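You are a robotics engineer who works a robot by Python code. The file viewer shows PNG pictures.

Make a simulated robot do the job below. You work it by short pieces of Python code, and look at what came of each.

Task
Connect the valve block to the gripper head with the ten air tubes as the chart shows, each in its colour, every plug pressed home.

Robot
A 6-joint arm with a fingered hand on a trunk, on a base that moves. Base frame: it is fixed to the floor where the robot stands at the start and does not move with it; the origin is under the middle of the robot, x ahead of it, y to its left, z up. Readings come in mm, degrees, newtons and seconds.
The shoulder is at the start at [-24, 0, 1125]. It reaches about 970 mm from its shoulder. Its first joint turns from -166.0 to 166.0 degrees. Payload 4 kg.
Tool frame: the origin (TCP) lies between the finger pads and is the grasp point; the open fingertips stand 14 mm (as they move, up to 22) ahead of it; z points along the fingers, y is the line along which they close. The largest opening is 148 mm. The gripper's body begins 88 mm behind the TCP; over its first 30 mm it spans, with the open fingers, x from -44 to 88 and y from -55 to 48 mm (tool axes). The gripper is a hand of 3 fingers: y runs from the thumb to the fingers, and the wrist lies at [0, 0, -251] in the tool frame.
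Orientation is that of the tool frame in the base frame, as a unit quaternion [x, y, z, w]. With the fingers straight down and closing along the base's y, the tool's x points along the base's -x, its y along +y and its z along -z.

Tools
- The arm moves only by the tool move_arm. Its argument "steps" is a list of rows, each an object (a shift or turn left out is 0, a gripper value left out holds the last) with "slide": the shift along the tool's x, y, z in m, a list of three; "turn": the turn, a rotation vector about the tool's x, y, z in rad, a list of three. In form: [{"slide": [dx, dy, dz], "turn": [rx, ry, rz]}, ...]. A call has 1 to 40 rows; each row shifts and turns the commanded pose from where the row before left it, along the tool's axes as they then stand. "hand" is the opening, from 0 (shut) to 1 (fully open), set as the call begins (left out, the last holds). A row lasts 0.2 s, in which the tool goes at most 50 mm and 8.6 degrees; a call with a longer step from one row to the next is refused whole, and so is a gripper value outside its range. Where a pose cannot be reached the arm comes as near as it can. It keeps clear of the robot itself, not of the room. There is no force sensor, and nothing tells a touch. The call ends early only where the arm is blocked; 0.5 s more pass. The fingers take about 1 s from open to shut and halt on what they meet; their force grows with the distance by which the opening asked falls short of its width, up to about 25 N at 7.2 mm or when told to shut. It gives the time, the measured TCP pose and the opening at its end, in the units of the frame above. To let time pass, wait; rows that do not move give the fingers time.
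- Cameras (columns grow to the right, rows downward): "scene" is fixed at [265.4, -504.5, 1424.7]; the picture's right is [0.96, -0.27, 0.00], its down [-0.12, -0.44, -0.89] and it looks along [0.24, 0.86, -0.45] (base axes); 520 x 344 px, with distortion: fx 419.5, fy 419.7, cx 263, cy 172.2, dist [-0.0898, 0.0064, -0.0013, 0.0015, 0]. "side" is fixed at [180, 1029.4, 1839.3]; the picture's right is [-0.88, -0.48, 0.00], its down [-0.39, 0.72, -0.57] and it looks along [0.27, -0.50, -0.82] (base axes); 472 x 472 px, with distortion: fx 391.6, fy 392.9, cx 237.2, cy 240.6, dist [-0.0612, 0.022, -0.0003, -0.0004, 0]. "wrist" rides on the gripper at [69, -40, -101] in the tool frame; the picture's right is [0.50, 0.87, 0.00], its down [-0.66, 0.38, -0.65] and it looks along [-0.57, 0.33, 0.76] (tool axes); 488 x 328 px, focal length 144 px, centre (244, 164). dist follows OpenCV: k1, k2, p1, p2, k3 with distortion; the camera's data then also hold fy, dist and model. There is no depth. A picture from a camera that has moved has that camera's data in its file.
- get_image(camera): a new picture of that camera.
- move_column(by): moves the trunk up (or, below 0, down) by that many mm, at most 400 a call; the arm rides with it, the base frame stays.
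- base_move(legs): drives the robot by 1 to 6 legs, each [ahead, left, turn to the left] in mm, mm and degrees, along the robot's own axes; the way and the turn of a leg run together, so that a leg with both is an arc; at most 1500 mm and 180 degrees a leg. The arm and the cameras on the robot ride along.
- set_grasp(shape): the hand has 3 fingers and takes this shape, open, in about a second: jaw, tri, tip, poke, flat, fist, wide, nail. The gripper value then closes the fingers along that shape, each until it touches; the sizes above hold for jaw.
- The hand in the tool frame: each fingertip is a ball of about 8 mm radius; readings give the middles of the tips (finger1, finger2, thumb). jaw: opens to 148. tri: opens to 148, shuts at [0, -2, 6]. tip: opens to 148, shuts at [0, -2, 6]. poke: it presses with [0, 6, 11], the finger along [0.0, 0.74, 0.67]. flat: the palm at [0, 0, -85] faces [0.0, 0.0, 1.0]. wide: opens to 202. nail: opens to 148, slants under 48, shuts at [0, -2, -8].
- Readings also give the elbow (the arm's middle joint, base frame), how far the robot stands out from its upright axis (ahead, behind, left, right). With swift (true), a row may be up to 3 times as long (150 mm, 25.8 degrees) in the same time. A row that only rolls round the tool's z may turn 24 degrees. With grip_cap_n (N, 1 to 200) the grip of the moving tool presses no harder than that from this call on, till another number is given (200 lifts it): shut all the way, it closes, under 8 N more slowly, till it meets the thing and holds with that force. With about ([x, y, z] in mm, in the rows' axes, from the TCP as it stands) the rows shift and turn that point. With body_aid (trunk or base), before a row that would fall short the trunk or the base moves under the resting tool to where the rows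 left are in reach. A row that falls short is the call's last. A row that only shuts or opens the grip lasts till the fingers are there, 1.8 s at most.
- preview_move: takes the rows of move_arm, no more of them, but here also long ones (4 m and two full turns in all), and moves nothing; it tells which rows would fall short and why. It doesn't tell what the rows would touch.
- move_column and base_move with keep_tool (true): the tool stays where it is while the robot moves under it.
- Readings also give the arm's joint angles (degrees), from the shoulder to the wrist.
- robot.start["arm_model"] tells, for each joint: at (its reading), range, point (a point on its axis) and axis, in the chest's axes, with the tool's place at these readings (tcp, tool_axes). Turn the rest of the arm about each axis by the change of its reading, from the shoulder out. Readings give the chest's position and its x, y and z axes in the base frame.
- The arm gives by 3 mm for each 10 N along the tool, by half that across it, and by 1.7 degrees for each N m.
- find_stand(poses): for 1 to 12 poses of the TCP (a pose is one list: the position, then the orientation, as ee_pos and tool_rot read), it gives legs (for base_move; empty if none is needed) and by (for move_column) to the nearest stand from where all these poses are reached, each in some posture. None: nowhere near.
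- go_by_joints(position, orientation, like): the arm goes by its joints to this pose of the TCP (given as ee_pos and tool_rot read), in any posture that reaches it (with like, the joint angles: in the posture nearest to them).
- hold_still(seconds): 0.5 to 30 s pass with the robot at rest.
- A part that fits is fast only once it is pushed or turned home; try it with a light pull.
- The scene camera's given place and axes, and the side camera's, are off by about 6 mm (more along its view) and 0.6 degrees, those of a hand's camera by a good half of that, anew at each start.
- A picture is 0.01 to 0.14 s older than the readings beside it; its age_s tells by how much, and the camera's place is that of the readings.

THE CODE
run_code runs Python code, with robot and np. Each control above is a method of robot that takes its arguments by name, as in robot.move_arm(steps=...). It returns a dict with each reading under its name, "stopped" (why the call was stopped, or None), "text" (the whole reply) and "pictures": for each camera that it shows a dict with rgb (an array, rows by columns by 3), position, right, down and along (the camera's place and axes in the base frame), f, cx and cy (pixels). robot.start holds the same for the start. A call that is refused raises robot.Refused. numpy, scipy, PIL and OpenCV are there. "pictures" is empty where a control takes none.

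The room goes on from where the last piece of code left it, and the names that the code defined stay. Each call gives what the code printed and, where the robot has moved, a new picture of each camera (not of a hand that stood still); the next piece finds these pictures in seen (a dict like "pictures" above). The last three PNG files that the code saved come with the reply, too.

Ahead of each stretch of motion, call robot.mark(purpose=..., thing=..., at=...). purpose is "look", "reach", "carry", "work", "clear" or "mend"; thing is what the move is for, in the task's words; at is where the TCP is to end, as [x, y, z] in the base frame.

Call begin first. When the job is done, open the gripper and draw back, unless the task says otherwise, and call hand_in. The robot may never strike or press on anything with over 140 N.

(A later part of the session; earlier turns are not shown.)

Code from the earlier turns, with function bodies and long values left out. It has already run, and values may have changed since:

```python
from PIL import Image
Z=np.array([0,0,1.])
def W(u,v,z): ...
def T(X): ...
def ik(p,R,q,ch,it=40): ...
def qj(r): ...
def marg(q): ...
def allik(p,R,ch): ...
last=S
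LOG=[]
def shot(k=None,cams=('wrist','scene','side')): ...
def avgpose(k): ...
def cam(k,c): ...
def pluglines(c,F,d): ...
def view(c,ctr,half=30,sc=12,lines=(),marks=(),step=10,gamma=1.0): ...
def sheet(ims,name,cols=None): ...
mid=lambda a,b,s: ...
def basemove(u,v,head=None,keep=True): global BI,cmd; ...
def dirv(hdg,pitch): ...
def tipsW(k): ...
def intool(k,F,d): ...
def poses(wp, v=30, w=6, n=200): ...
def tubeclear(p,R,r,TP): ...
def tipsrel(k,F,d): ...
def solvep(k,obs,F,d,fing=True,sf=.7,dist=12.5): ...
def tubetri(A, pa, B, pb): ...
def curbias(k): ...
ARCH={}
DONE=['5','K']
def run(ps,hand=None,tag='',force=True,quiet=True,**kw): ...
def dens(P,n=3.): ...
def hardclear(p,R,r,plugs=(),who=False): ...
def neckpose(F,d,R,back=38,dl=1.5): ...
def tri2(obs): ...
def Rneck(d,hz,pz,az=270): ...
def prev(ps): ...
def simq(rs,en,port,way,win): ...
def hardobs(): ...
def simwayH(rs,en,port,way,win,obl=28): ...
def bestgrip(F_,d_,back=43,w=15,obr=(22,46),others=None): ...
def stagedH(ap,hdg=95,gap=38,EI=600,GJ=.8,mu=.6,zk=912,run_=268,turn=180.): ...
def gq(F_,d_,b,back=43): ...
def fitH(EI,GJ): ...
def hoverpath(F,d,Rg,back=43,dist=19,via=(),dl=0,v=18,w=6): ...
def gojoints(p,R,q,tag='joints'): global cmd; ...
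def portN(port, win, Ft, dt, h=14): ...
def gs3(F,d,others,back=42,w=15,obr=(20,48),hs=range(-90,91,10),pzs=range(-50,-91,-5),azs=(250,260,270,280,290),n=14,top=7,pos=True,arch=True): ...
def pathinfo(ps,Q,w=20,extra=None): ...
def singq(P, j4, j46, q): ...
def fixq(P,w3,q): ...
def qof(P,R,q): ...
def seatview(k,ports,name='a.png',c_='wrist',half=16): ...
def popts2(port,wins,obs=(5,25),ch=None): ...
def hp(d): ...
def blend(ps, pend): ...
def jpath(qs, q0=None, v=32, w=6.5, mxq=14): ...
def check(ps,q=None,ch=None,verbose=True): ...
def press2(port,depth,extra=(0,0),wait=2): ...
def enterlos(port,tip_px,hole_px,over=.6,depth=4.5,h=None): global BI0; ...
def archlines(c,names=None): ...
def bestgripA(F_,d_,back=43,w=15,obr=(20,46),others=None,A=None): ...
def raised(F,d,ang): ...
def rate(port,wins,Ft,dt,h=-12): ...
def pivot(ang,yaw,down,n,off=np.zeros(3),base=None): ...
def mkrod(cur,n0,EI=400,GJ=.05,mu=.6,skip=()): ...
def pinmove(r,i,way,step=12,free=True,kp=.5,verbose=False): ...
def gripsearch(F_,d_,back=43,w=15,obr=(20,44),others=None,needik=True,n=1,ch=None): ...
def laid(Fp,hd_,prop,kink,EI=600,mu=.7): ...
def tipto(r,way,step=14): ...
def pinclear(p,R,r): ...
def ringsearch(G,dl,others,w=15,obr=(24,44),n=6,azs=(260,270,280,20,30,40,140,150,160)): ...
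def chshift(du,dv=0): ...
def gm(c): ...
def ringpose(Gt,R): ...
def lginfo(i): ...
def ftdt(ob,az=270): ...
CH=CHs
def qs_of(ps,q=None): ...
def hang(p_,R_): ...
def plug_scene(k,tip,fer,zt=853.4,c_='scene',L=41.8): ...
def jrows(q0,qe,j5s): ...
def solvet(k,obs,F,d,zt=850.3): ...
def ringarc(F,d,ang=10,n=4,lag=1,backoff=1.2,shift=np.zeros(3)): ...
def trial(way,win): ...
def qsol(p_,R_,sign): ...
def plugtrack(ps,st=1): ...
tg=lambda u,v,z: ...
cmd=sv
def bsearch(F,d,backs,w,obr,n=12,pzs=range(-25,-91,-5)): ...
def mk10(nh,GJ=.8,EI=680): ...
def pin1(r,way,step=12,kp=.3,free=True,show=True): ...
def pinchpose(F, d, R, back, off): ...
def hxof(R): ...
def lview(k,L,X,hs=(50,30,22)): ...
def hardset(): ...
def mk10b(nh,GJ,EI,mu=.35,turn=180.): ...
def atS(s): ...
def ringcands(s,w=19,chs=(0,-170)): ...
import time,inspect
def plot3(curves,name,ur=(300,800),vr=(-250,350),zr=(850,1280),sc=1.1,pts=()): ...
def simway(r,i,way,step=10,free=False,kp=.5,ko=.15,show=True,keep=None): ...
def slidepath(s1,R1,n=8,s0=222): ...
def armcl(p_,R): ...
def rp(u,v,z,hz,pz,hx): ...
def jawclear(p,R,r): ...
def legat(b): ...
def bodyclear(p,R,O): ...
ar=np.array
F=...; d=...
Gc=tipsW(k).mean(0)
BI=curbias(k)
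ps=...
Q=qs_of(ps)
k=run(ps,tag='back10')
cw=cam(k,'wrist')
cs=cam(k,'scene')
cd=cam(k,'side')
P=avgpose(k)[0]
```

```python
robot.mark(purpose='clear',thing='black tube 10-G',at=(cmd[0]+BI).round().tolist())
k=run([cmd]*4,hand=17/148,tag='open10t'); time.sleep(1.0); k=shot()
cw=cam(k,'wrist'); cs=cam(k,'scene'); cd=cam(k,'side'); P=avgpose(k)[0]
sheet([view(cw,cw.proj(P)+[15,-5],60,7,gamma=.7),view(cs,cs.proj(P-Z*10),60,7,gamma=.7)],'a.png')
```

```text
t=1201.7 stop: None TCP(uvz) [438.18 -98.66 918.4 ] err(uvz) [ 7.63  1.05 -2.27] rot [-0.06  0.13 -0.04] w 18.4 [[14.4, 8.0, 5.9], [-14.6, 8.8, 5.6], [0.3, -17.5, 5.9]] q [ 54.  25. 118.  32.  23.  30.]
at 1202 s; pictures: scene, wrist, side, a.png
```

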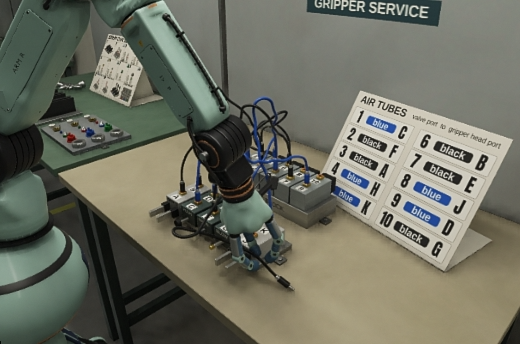

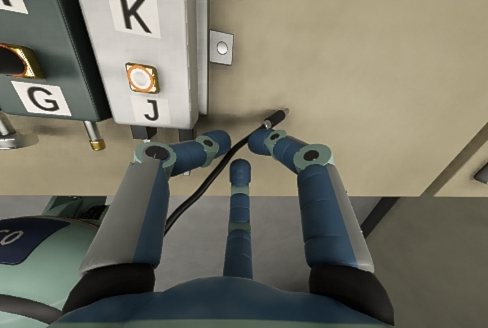

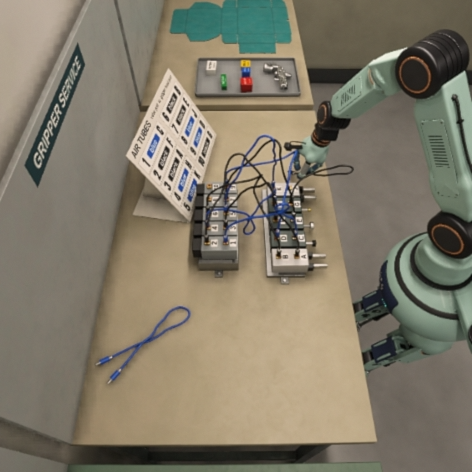

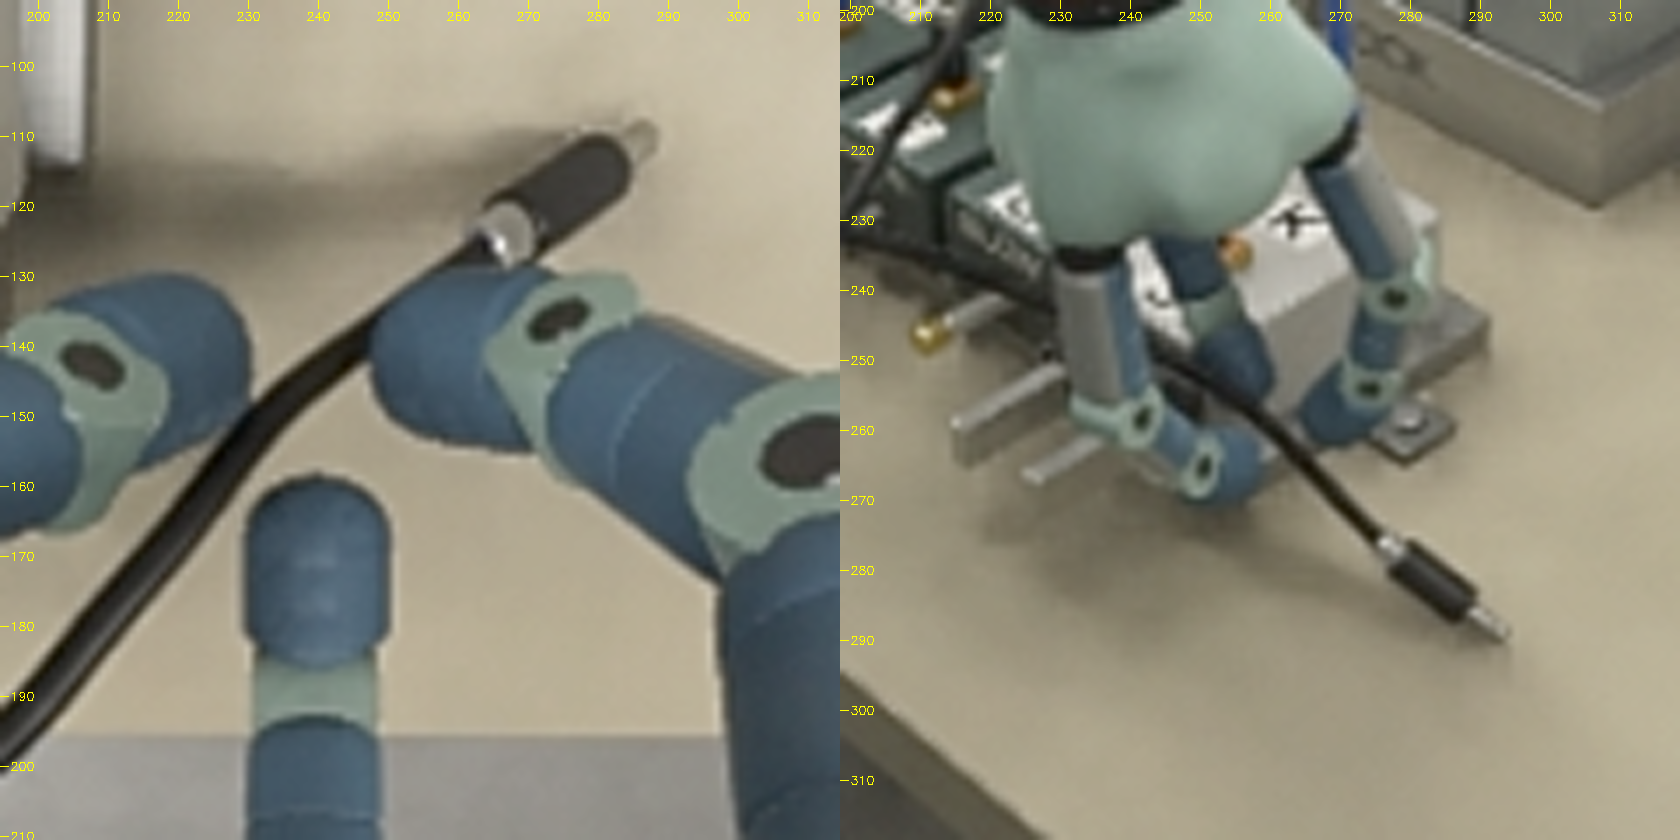

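```python
c1=tri2([(cs,(360.3,91)),(cd,(126,155.5))]); c2=tri2([(cs,(512.5,139.5)),(cd,(168.3,69))]); c3=tri2([(cs,(445.5,271)),(cd,(216,135))]); c4=c3+c1-c2; print(T(c4).round())
ChartP=np.array([c4+(c3-c4)*s_+(c1-c4)*t__ for s_ in np.linspace(0,1,40) for t__ in np.linspace(0,1,30)])
def rate2(port,wins,az,ob,dv,bk=38,hs=(14,-14),du=0):
    ch=chshift(du,dv); e_=np.array([np.cos(np.radians(az)),np.sin(np.radians(az)),0]); dt_=e_*np.sin(np.radians(ob))+Z*np.cos(np.radians(ob)); Ft_=Z*5+bk*dt_
    for win in wins:
        o={}; ok=True; cc=99
        for h in hs:
            p_,R_=portN(port,win,Ft_,dt_,h=h); qs=[q for q in allik(p_,R_,ch) if marg(q).min()>0 and q[4]>0]
            if not qs: ok=False; break
            H=np.array([p_-R_[:,2]*z for z in (150,200,250)]); cc=min(cc,tubeclear(p_,R_,20,ChartP),(np.linalg.norm(H[:,None]-ChartP[None],axis=2).min(1)-[42,45,60]).min())
            for n,v in ARCH.items():
                a_=int(tubeclear(p_,R_,10,v)); b=int((np.linalg.norm(H[:,None]-v[None],axis=2).min(1)-[40,44,55]).min()-3)
                if min(a_,b)<8: o[n]=min(o.get(n,99),a_,b)
        print('  ',win,(o,hardclear(p_,R_,20,DONE,True)[:2],'chart',int(cc),qs[0].round().astype(int).tolist()) if ok else 'no reach')
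for dv in (-170,-250):
    for az in (30,270):
        print('dv',dv,'plug az',az); rate2('10',[105,120,135,150,180,210,225,240,255],az,26,dv)
```

```text
[ 949.5   31.9 1113.3] [[0.1, -0.1], [0.1, 0.1]]
[ 874.9 -378.9 1112.7] [[-0.6, 0.6], [-0.2, -0.5]]
[ 728.5 -354.7  853.2] [[-0.8, 0.5], [-0.3, -0.4]]
[803.  56. 854.]
dv -170 plug az 30
   105 ({}, (19.9, 'plug9'), 'chart', 35, [20, 51, 50, 24, 88, 110])
   120 ({}, (19.7, 'plug9'), 'chart', 27, [18, 57, 38, 19, 98, 100])
   135 no reach
   150 no reach
   180 no reach
   210 ({}, (20.7, '10'), 'chart', 64, [5, 61, 30, -14, 103, 24])
   225 ({'6B': 2}, (20.5, '10'), 'chart', 75, [3, 54, 44, -19, 92, 14])
   240 ({'6B': -19}, (19.7, 'plug9'), 'chart', 87, [2, 48, 56, -23, 82, 4])
   255 ({'2F': -10, '6B': -11, '5K': 3}, (19.9, 'plug9'), 'chart', 85, [1, 43, 66, -26, 72, -6])
dv -170 plug az 270
   105 ({}, (19.9, 'plug9'), 'chart', 83, [20, 51, 50, 24, 88, -130])
   120 ({}, (19.7, 'plug9'), 'chart', 71, [18, 57, 37, 19, 98, -140])
   135 no reach
   150 no reach
   180 no reach
   210 ({}, (20.7, '10'), 'chart', 26, [5, 61, 30, -14, 103, 144])
   225 ({}, (20.5, '10'), 'chart', 29, [3, 54, 44, -19, 92, 134])
   240 ({}, (19.7, 'plug9'), 'chart', 40, [2, 48, 56, -23, 82, 124])
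   255 ({}, (19.9, 'plug9'), 'chart', 56, [1, 43, 66, -26, 72, 114])
dv -250 plug az 30
   105 ({}, (19.9, 'plug9'), 'chart', 35, [13, 46, 60, 25, 81, 114])
   120 ({}, (19.7, 'plug9'), 'chart', 27, [12, 51, 49, 21, 90, 105])
   135 ({}, (20.5, '10'), 'chart', 27, [10, 57, 38, 16, 99, 94])
   150 ({}, (20.7, '10'), 'chart', 32, [8, 63, 26, 11, 108, 83])
   180 no reach
   210 ({}, (20.7, '10'), 'chart', 64, [-2, 59, 33, -13, 103, 31])
   225 ({'6B': 2}, (20.5, '10'), 'chart', 75, [-4, 54, 44, -17, 94, 20])
   240 ({'6B': -19}, (19.7, 'plug9'), 'chart', 87, [-5, 48, 55, -22, 85, 10])
   255 ({'2F': -10, '6B': -11, '5K': 3}, (19.9, 'plug9'), 'chart', 85, [-6, 43, 65, -26, 76, 0])
dv -250 plug az 270
   105 ({}, (19.9, 'plug9'), 'chart', 83, [13, 46, 60, 25, 81, -126])
   120 ({}, (19.7, 'plug9'), 'chart', 71, [12, 51, 49, 21, 90, -135])
   135 ({}, (20.5, '10'), 'chart', 61, [10, 57, 38, 16, 99, -146])
   150 ({}, (20.7, '10'), 'chart', 54, [8, 63, 26, 11, 108, -157])
   180 no reach
   210 ({}, (20.7, '10'), 'chart', 26, [-2, 59, 33, -13, 103, 151])
   225 ({}, (20.5, '10'), 'chart', 29, [-4, 54, 44, -17, 94, 140])
   240 ({}, (19.7, 'plug9'), 'chart', 40, [-5, 48, 55, -22, 85, 130])
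   255 ({}, (19.9, 'plug9'), 'chart', 56, [-6, 43, 65, -26, 76, 120])
at 1202 s; pictures: none, as the robot has not moved
```

```python
q=qj(last); p_,R_=avgpose(k)
for dv in (-40,-80,-120,-150,-170):
    q,ok=ik(p_,R_,q,chshift(0,dv)); print(dv,q.round(),ok)
ar=np.array
F,d=solvet(k,[('scene','tip',ar([293.2,289.6]),.4),('scene','fer',ar([277.2,276.8]),.4),('scene','front',ar([287.8,285.3]),.5),('wrist','tip',ar([286,110]),.8),('wrist','front',ar([280.5,114.3]),.8),('wrist','end',ar([264.3,125.3]),.8)],W(470,-160,860),dirv(300,-33))
sheet([view(cs,(205,222),45,9,gamma=.7),view(cd,(322,175),40,10,gamma=.7)],'b.png')
```

```text
-40 [ 51.  22. 124.  34.  20.  30.] True
-80 [ 47.  19. 130.  37.  17.  31.] True
-120 [ 43.  16. 135.  38.  14.  33.] True
-150 [ 39.  13. 138.  39.  11.  36.] True
-170 [ 36.  12. 140.  39.  10.  39.] True
res [ 0.6 -1.2 -1.3 -2.   0.1 -1.1  2.9  0.7  1.   0.8 -0.9  1.  -2.4]
[ 466.3 -151.7  859.5] (294, -33)
at 1202 s; pictures: b.png
```

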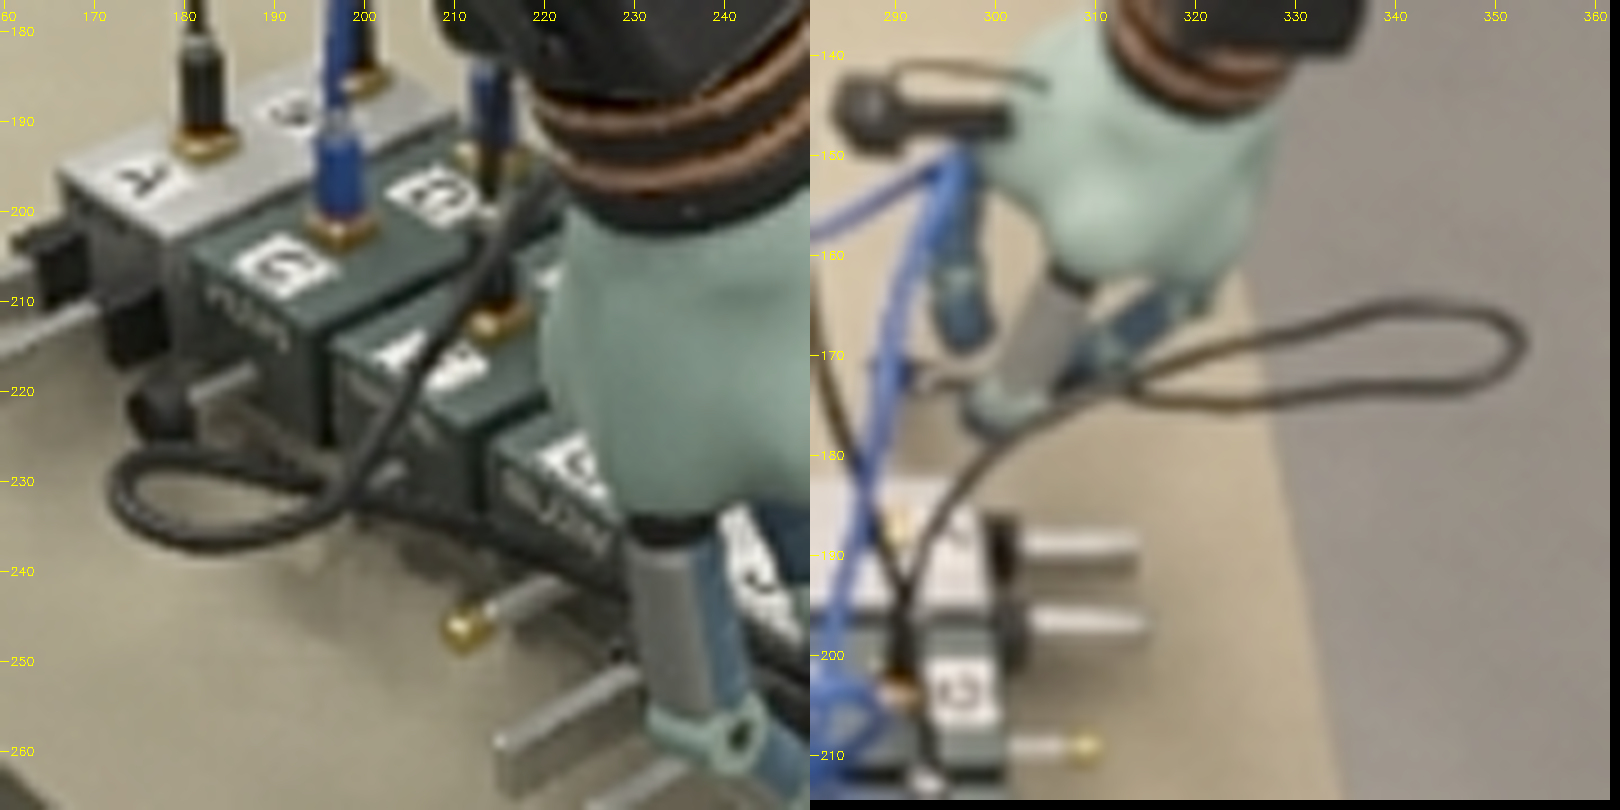

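```python
robot.mark(purpose='reach',thing='black tube 10-G (stand for port 10)',at=avgpose(k)[0].round().tolist())
b_=curbias(k); k=basemove(154,112,29.2,True); shot(k); p_,R_=avgpose(k); cmd=(p_-b_,R_); LOG[k]['cmd']=(cmd[0].copy(),cmd[1].copy())
x_,y_,h_=last['robot x, y, heading']; bt=T(np.array([x_,y_,0])); SH=np.array([bt[0]-30,bt[1],1130]); print(SH,T(CH[0]))
cw=cam(k,'wrist'); cs=cam(k,'scene'); cd=cam(k,'side'); P=avgpose(k)[0]
sheet([view(cw,cw.proj(P)+[15,-5],60,7,lines=pluglines(cw,F,d),gamma=.7),view(cs,cs.proj(P-Z*10),60,7,lines=pluglines(cs,F,d),gamma=.7)],'a.png')
```

```text
t=1206.0 stop: None TCP(uvz) [440.2  -98.53 917.6 ] err(uvz) [ 9.65  1.18 -3.07] rot [0.03 0.09 0.09] w 18.4 [[14.4, 8.0, 5.9], [-14.6, 8.8, 5.6], [0.3, -17.5, 5.9]] q [ 36.  12. 140.  38.  10.  40.]
base [150.76 111.71] 28.9 [369.0, 278.0, 364.0, 260.0] [31.4, 146.3, 1128.9]
[ 120.76  111.71 1130.  ] [  98.98  112.22 1128.9 ]
at 1206 s; pictures: scene, wrist, side, a.png
```

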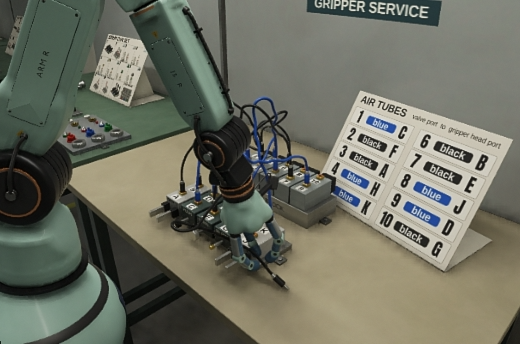

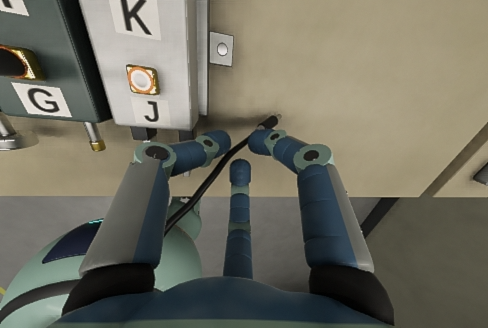

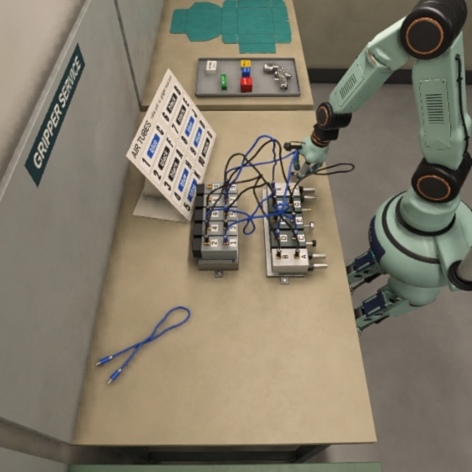

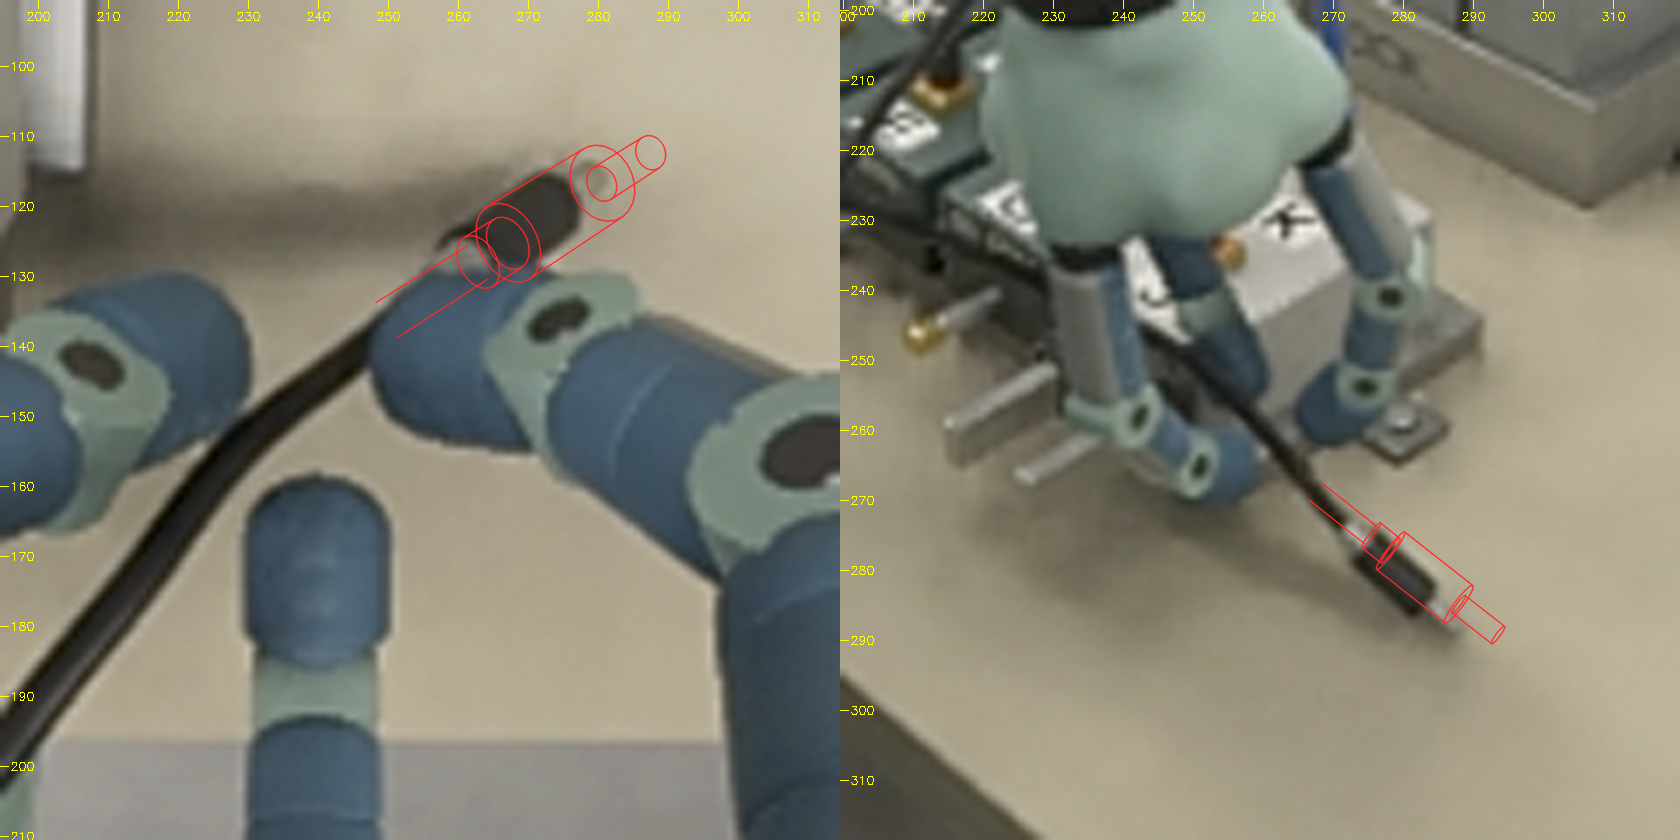

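```python
sheet([view(cw,(268,124),20,18,gamma=.6,step=2),view(cs,(278,280),20,18,gamma=.6,step=2)],'a.png')
F,d=solvet(k,[('scene','tip',ar([287.5,288.6]),.5),('scene','fer',ar([273.4,275.2]),.4),('scene','front',ar([283,284.3]),.5),('wrist','tip',ar([278.7,115.6]),.8),('wrist','front',ar([273,119.5]),.8)],F,d)
l2=tubetri(cw,[(246,140.5),(232,150),(220,163),(207,180)],cs,[(272,273.5),(265,265),(258,256.5),(250,250),(243,246.5),(228,240),(215,237)])
q0=qj(last)
for hz,pz in [(332,-76),(325,-72),(335,-68),(320,-68),(310,-75),(290,-76),(280,-72),(345,-65)]:
    R=Rneck(d,hz,pz,32); p,_=neckpose(F,d,R,back=42.5,dl=.8); print(hz,pz,round(np.degrees(np.arccos(d@R[:,2]))),jawclear(p,R,15.9),round(hxof(R)),ik(p,R,q0,CH)[0].round())
```

```text
res [ 1.3 -1.3 -1.  -0.9  0.2 -1.4  0.3 -0.2  1.1  2.4 -1.6]
[ 460.5 -144.3  861.4] (304, -43)
(246, 140.5) [ 447. -108.  895.] 0.1
(232, 150) [442. -93. 910.] 0.1
(220, 163) [435. -83. 921.] 0.2
(207, 180) [425. -74. 931.] 0.1
332 -76 35 (19.4, 4) 328 [ 38.  17. 138.  55.   9.  31.]
325 -72 30 (17.0, 4) 326 [ 37.  16. 141. 110.   5. -22.]
335 -68 29 (22.4, 4) 319 [ 40.  17. 144. 128.  13. -34.]
320 -68 26 (14.4, 4) 325 [ 35.  16. 144. 165.   9. -75.]
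310 -75 32 (12.3, 4) 334 [ 34.  17. 139.  -0.   4.  83.]
290 -76 33 (8.2, 4) 340 [ 31.  17. 136. -29.  10. 106.]
280 -72 31 (2.6, 4) 347 [ 27.  18. 137. -54.  13. 128.]
345 -65 31 (25.2, 7) 314 [ 44.  18. 145. 122.  20. -24.]
at 1206 s; pictures: a.png
```

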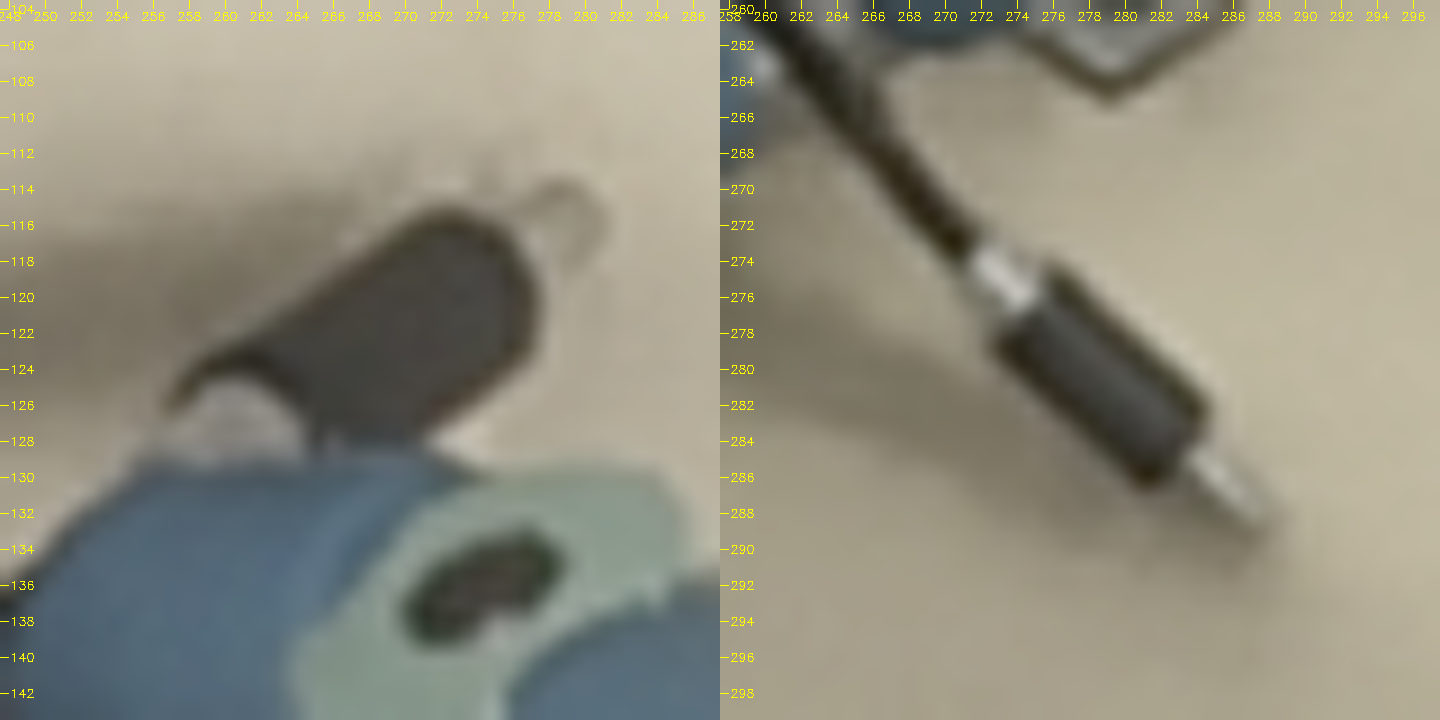

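```python
F,d=solvet(k,[('scene','tip',ar([287.7,288.8]),.6),('scene','fer',ar([273.4,275.2]),.5),('scene','front',ar([282.9,284.4]),.6),('wrist','tip',ar([278.7,115.8]),.6),('wrist','front',ar([272.4,120.1]),.6),('wrist','rear',ar([262.5,127.3]),.8)],F,d)
N_=F-42.5*d; print(T(N_).round(1),T(l2).round(1).tolist())
Lp=dens(np.vstack([F,F-31*d,l2])); sP=np.r_[0,np.cumsum(np.linalg.norm(np.diff(Lp,axis=0),axis=1))]; G_,t_=legat(42.5); print(T(G_).round(1),hp(t_))
BI=curbias(k); R=Rneck(t_,330,-76,36); w_=t_-(t_@R[:,2])*R[:,2]; w_/=np.linalg.norm(w_); pG=G_+.8*w_-6*R[:,2]; Gm,_=legat(62)
ps=poses([(Gm+.8*w_-6*R[:,2]-BI,mid(cmd[1],R) if False else R),(pG-BI,R)],v=9,w=3); Q=qs_of(ps); print(Q.round().astype(int).tolist(),[round(float(tubeclear(a_+BI,b,16.5,Lp)),1) for a_,b in ps])
```

```text
res [ 1.  -0.8 -0.7 -2.8  0.5 -1.5  1.3  0.3  1.4  0.4 -1.8  1.9 -2.1]
[ 461.6 -143.6  860.6] (293, -39)
[ 448.9 -113.2  887.5] [[446.6, -107.6, 895.0], [442.1, -93.4, 909.7], [435.1, -83.4, 921.4], [425.1, -74.0, 931.4]]
[ 448.4 -112.2  890. ] (290, -44)
[[36, 12, 140, 38, 10, 41], [36, 12, 140, 38, 10, 44], [36, 12, 140, 38, 10, 47], [36, 12, 140, 38, 10, 50], [36, 12, 140, 38, 9, 53], [36, 13, 140, 39, 9, 55], [35, 13, 140, 39, 9, 58], [35, 13, 140, 40, 9, 60], [35, 14, 140, 44, 8, 58], [36, 16, 139, 48, 8, 53], [36, 17, 138, 50, 8, 50], [36, 17, 138, 51, 8, 49]] [-1.7, -1.2, -0.8, -0.4, 0.1, 0.7, 1.3, 2.1, 2.0, 2.3, 2.7, 2.8]
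at 1206 s; pictures: none, as the robot has not moved
```

```python
ps=poses([(pG-BI,R)],v=8,w=3); print(len(ps),[round(float(tubeclear(a_+BI,b,16.5,Lp)),1) for a_,b in ps])
robot.mark(purpose='reach',thing='black tube 10-G (free plug by its neck)',at=pG.round().tolist())
k=run(ps,tag='ontoNeck10')
cw=cam(k,'wrist'); cs=cam(k,'scene'); P=avgpose(k)[0]; print(curbias(k)-BI)
sheet([view(cw,cw.proj(P)+[15,-15],40,10,lines=pluglines(cw,F,d)+[cw.proj(Lp)],gamma=.7),view(cs,cs.proj(P-Z*15),30,13,lines=pluglines(cs,F,d)+[cs.proj(Lp)],gamma=.7)],'a.png')
```

```text
10 [-1.7, -1.3, -0.7, 0.1, 0.9, 1.7, 2.6, 3.3, 2.9, 2.8]
t=1208.3 stop: None TCP(uvz) [ 446.22 -112.11  895.8 ] err(uvz) [ 7.03  1.12 -3.04] rot [-0.05  0.02 -0.02] w 18.4 [[14.4, 8.0, 5.9], [-14.6, 8.8, 5.6], [0.3, -17.5, 5.9]] q [ 36.  17. 138.  53.   7.  48.]
[-0.52 -0.58 -1.11]
at 1208 s; pictures: scene, wrist, side, a.png
```

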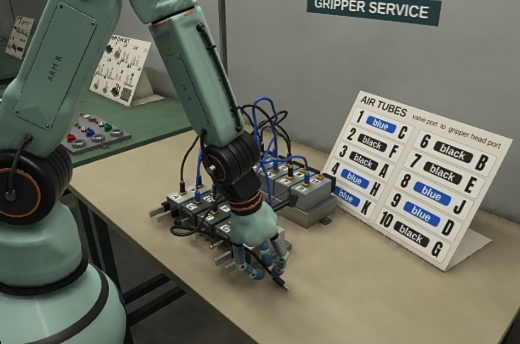

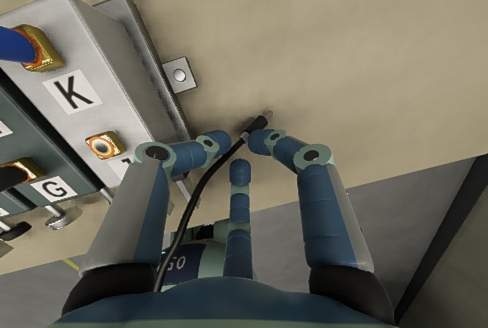

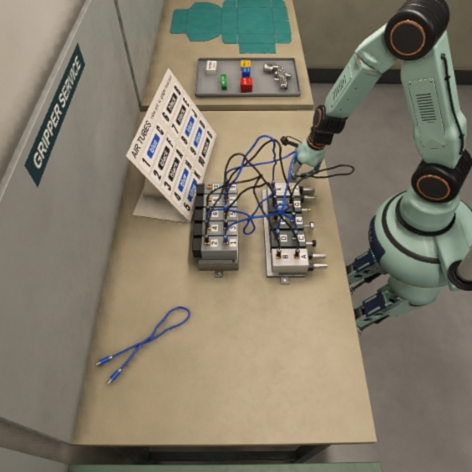

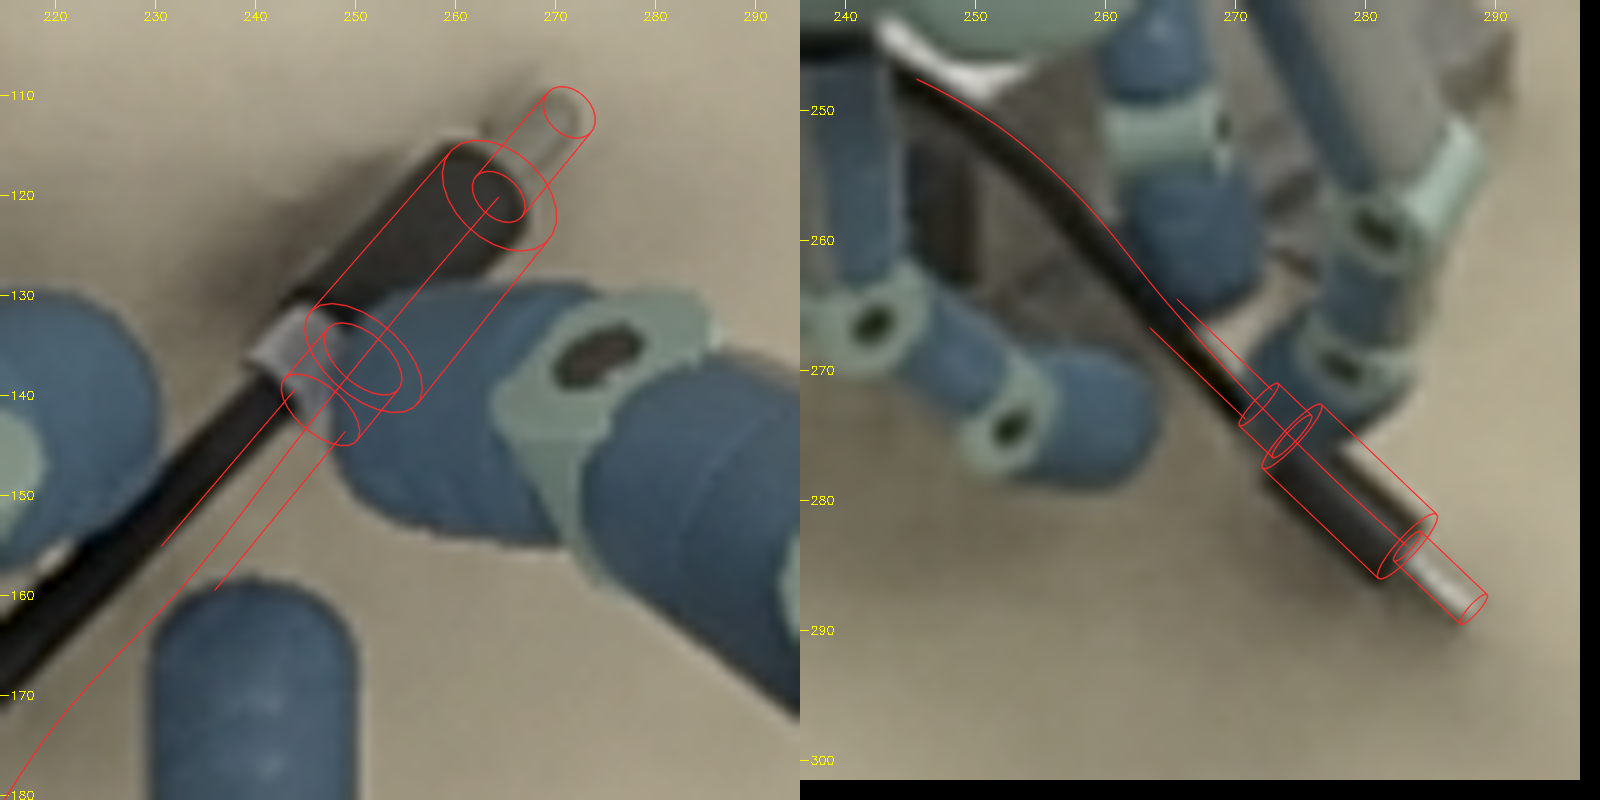

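```python
F,d=solvet(k,[('scene','tip',ar([288,288.8]),.6),('scene','front',ar([283,284.6]),.6),('scene','rear',ar([274,277]),.8),('scene','n42',ar([267.6,270.6]),1.0),('wrist','tip',ar([269.2,111.6]),.6),('wrist','front',ar([261.4,119.9]),.6),('wrist','end',ar([242.6,138.8]),.6)],F,d)
l2=tubetri(cw,[(238,143.5),(232,149.7),(222,160),(215,167.5)],cs,[(273,275.5),(268,271),(262,264.7),(256,257.8),(250,252),(244,247.5),(228,241)])
tipsrel(k,F,d); p_,R_=avgpose(k); Gc=tipsW(k).mean(0); print('back',(F-Gc)@d,'offset in tool',(R_.T@((F-((F-Gc)@d)*d)-Gc)).round(1)); print([(R_.T@(x-p_)).round(1).tolist() for x in l2]); intool(k,F,d)
```

```text
res [ 0.3 -1.4 -0.3 -2.3 -0.5 -2.6 -0.7 -1.7  2.2 -0.3  1.4 -0.5 -1.3  1.9 -2.5]
[ 462.4 -141.9  859.7] (289, -34)
(238, 143.5) [ 452. -113.  878.] 0.2
(232, 149.7) [ 450. -107.  884.] 0.1
(222, 160) [447. -97. 893.] 0.2
(215, 167.5) [444. -91. 899.] 0.1
tips: dist to axis [18.8 18.3 12. ] along [-31.2 -48.4 -49.6]
back 43.086585103180866 offset in tool [-2.8 -4.9  5.2]
[[-0.0, -2.1, 17.7], [-4.6, -5.5, 10.9], [-11.2, -11.0, -0.1], [-15.8, -14.4, -7.3]]
in tool F [23.   11.74 41.08] d [0.6  0.39 0.7 ] a' 44 az 33
at 1208 s; pictures: none, as the robot has not moved
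```

```python
BI=curbias(k); p_,R_=cmd; dl_=R_@np.array([-4.3,-3.9,5.4])-d*1.0
k=run([(p_+dl_*.5,R_),(p_+dl_,R_)],hand=15/148,tag='ontoNeck10b')
cw=cam(k,'wrist'); cs=cam(k,'scene'); P=avgpose(k)[0]; print(curbias(k)-BI)
sheet([view(cw,cw.proj(P)+[15,-15],40,10,lines=pluglines(cw,F,d),gamma=.7),view(cs,cs.proj(P-Z*10),30,13,lines=pluglines(cs,F,d),gamma=.7)],'a.png')
```

```text
t=1209.3 stop: None TCP(uvz) [ 447.19 -106.7   889.9 ] err(uvz) [ 7.33  0.65 -3.51] rot [-0.05  0.02 -0.02] w 13.4 [[12.6, 7.2, 6.0], [-12.9, 7.1, 6.2], [0.4, -14.9, 6.2]] q [ 35.  18. 139.  60.   6.  42.]
[ 0.09 -0.15  0.33]
at 1209 s; pictures: scene, wrist, side, a.png
```

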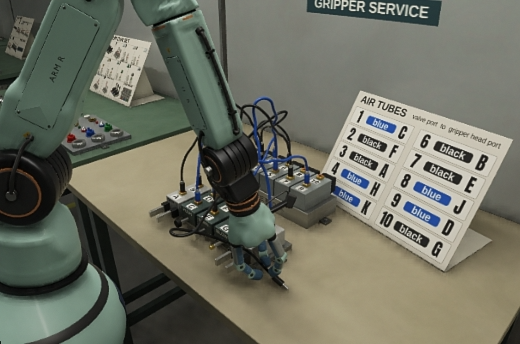

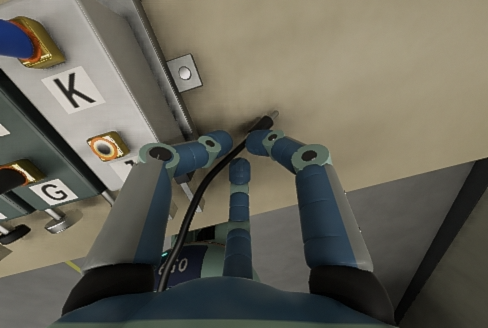

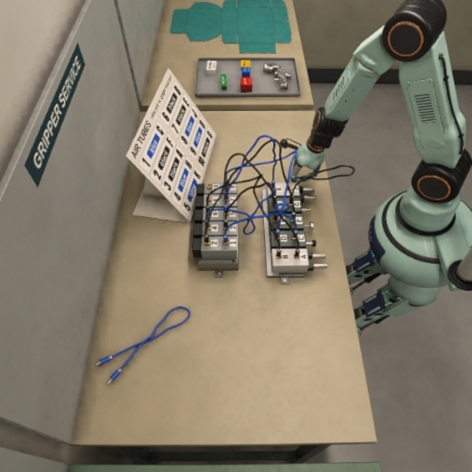

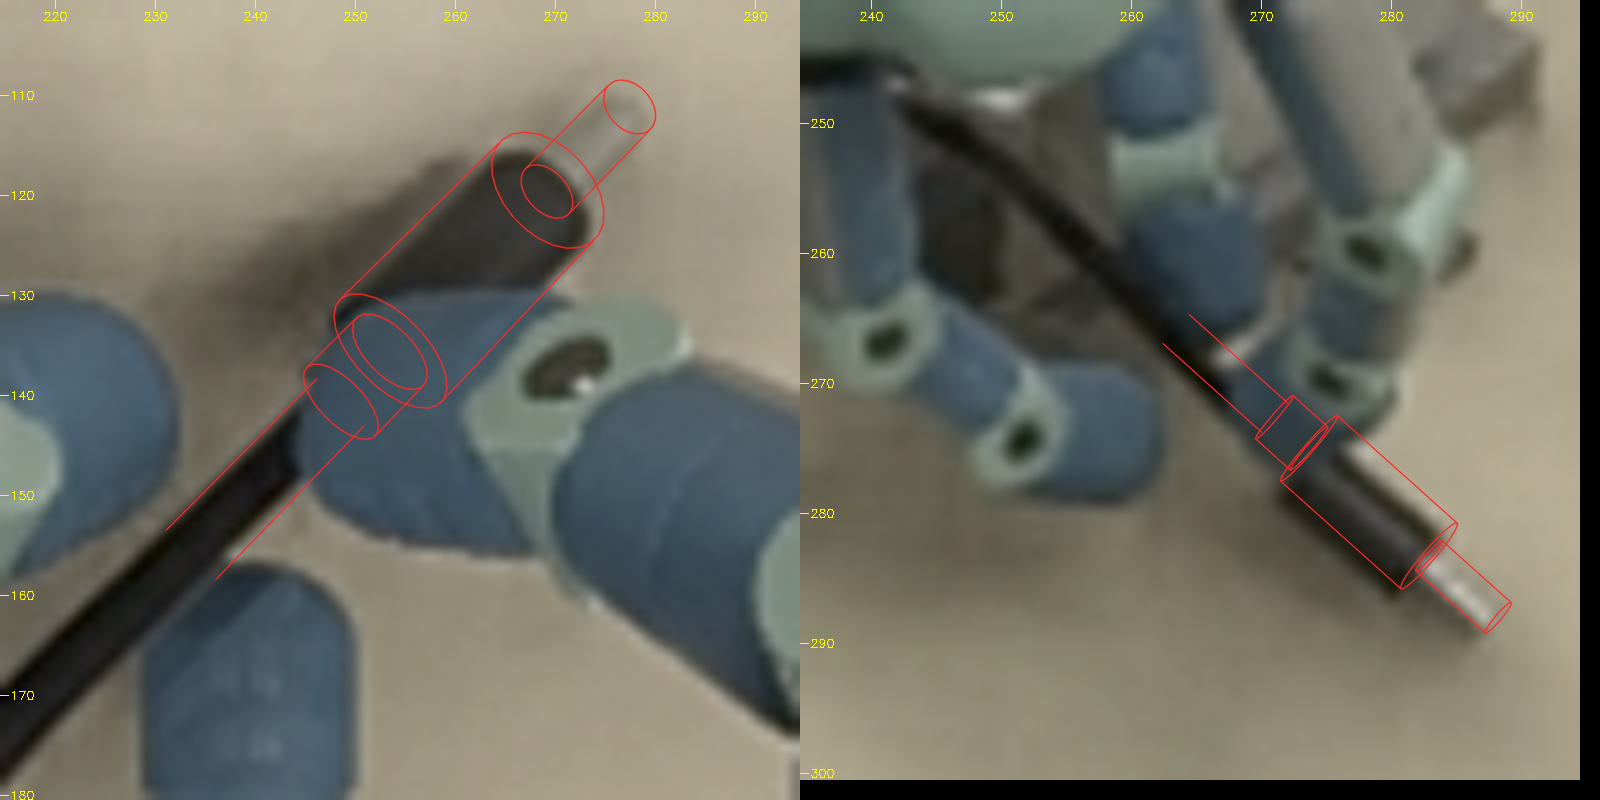

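```python
BI=curbias(k); ps,d2=ringarc(F-d*1.2,d,10,4,1); print(qs_of(ps).round().astype(int).tolist())
robot.mark(purpose='reach',thing='black tube 10-G (free plug by its neck)',at=(ps[-1][0]+BI).round().tolist())
k=run(ps,hand=7.5/148,tag='ring10',grip_cap_n=14)
cw=cam(k,'wrist'); cs=cam(k,'scene'); P=avgpose(k)[0]; F2=F+12.8*d-14*d2
sheet([view(cw,cw.proj(P)+[15,-15],40,10,lines=pluglines(cw,F2,d2),gamma=.7),view(cs,cs.proj(P-Z*10),30,13,lines=pluglines(cs,F2,d2),gamma=.7)],'a.png')
```

```text
[[35, 18, 139, 60, 6, 42], [36, 17, 139, 57, 7, 44], [36, 17, 138, 54, 7, 47], [36, 17, 138, 51, 7, 49], [36, 17, 138, 49, 8, 51]]
t=1211.3 stop: None TCP(uvz) [ 446.59 -110.03  898.2 ] err(uvz) [ 7.07  3.01 -3.59] rot [-0.02 -0.14 -0.01] w 7.7 [[7.5, 4.5, 3.9], [-10.3, 6.8, 5.0], [-0.4, -9.9, 5.8]] q [ 36.  17. 138.  50.   8.  51.]
at 1211 s; pictures: scene, wrist, side, a.png
```

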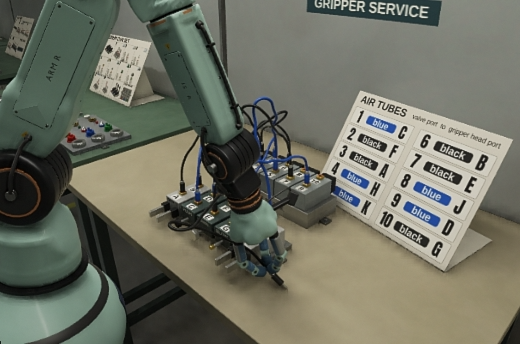

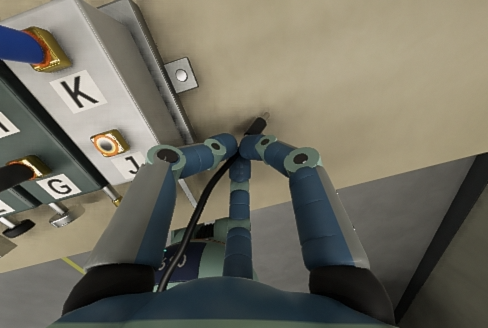

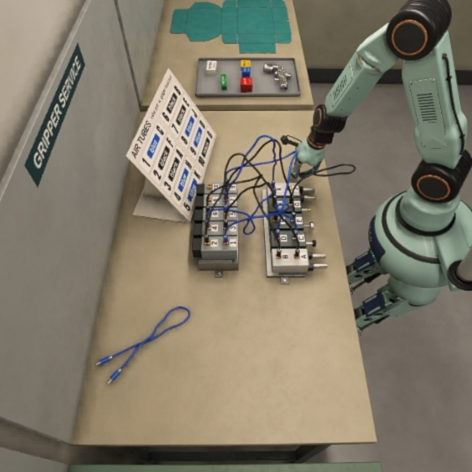

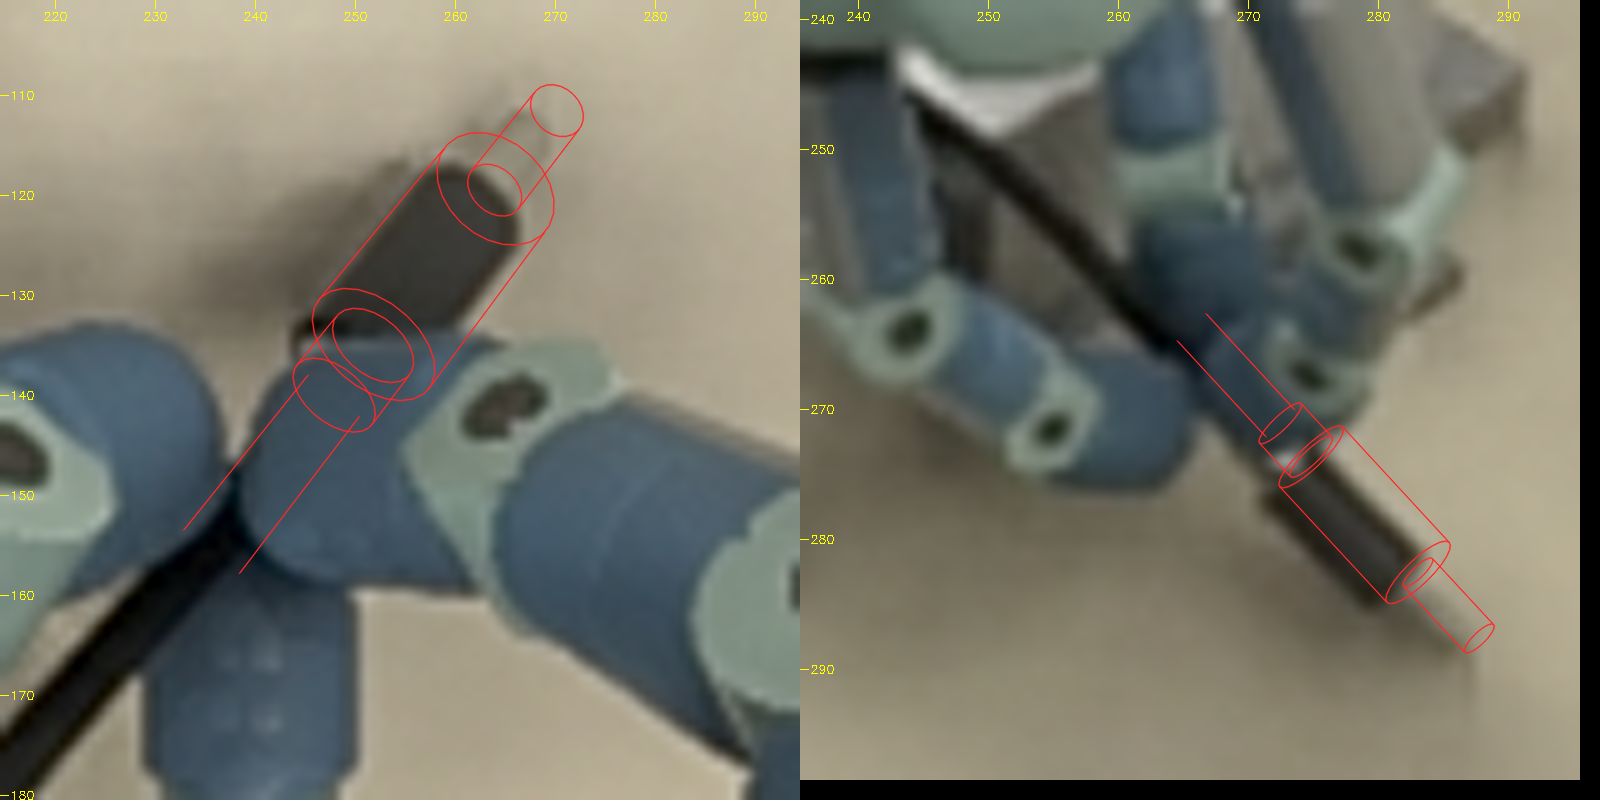

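```python
BI=curbias(k); e_=np.array([np.cos(np.radians(40)),np.sin(np.radians(40)),0]); dt0=e_*np.sin(np.radians(30))+Z*np.cos(np.radians(30)); Ft0=Z*5+42*dt0
pe,Re=portN('10',222,Ft0,dt0,h=14); print(T(pe).round(),hp(Re[:,2]),hxof(Re),ik(pe,Re,np.array([3,54,44,-19,92,14.]),CH))
ps=poses([rp(455,-128,945,325,-79,-32),rp(520,-155,1000,290,-82,5),rp(625,-140,1025,245,-72,45),(pe+(W(-12,-42,6)-W(0,0,0))-BI,Re)],v=28,w=7); Q=qs_of(ps)
print(np.round(Q[::2]).astype(int).tolist()); pathinfo(ps,Q,6); print([T(a_+BI+b@(Ft0+14*dt0)).round().astype(int).tolist() for a_,b in ps[::2]]); prev(ps)
```

```text
[ 740.   -6. 1024.] (222, -60) 78.00521481878653 (array([  2.68,  58.55,  30.26, -21.04, 104.8 ,   3.51]), True)
[[37, 15, 137, 34, 10, 64], [37, 10, 131, 13, 22, 72], [37, 11, 124, 7, 30, 65], [35, 12, 117, 2, 37, 58], [32, 15, 110, -3, 43, 52], [27, 18, 103, -9, 49, 47], [23, 23, 94, -14, 56, 41], [19, 28, 85, -18, 64, 33], [15, 35, 73, -19, 73, 23], [10, 43, 58, -21, 85, 12], [7, 53, 41, -21, 98, 3]]
rows 22 hard [30, 50, 66, 79, 91, 96, 100, 103, 105, 107, 110, 115, 117, 110, 104, 100, 91, 79, 68, 59, 56, 55]
tubes [62, 57, 57, 59, 62, 65, 68, 70, 71, 72, 70, 66, 57, 49, 44, 39, 36, 29, 24, 25, 30, 25]
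tcp [[447, -115, 911], [456, -129, 955], [475, -142, 980], [501, -152, 997], [530, -154, 1010], [562, -151, 1020], [596, -145, 1028], [631, -137, 1031], [666, -116, 1031], [700, -84, 1030], [725, -53, 1030]]
[[461, -149, 863], [473, -161, 907], [496, -171, 931], [525, -177, 948], [556, -176, 960], [587, -170, 969], [619, -161, 975], [651, -149, 975], [681, -125, 973], [706, -89, 971], [724, -55, 970]]
preview: every row is in reach | fingertips at the last pose, as now bent (base frame): [[659.0, 319.0, 1023.0], [668.0, 305.0, 1027.0], [648.0, 308.0, 1029.0]]
at 1212 s; pictures: scene, wrist, side
```

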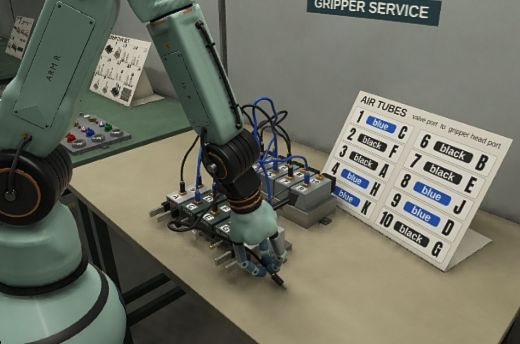

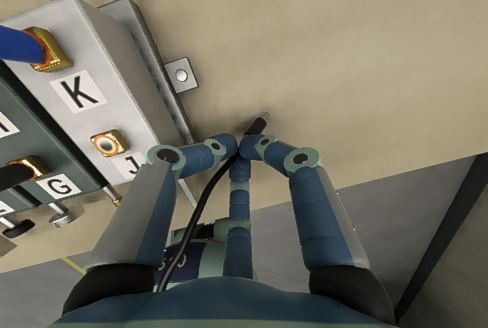

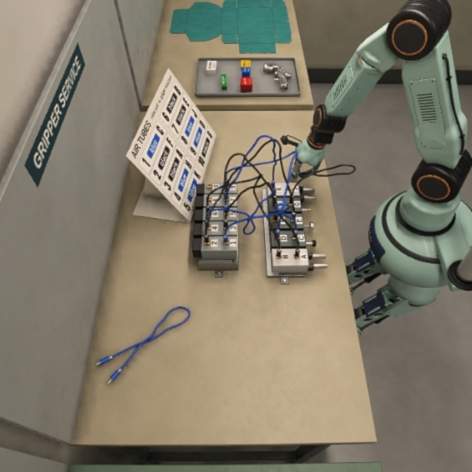

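```python
robot.mark(purpose='carry',thing='black tube 10-G, plug to port 10',at=pe.round().tolist())
k=run(ps,hand=3.5/148,tag='carry10b',grip_cap_n=14)
cw=cam(k,'wrist'); cs=cam(k,'scene'); cd=cam(k,'side'); P,R_=avgpose(k); F=P+R_@Ft0; d=R_@dt0
sheet([view(cw,cw.proj(F),35,12,lines=pluglines(cw,F,d),gamma=.7,step=5),view(cs,cs.proj(F),28,15,lines=pluglines(cs,F,d),gamma=.7,step=5)],'a.png')
sheet([view(cs,(285,160),80,6,gamma=.7),view(cd,(255,160),55,8,gamma=.7)],'b.png')
```

```text
t=1216.7 stop: None TCP(uvz) [ 727.96  -48.56 1030.5 ] err(uvz) [ 6.86  1.37 -3.07] rot [ 0.16 -0.08  0.02] w 6.2 [[5.0, 4.1, 3.7], [-9.2, 5.3, 4.9], [0.4, -9.7, 5.2]] q [  6.  55.  36. -22. 101.   1.]
at 1217 s; pictures: scene, wrist, side, a.png, b.png
```

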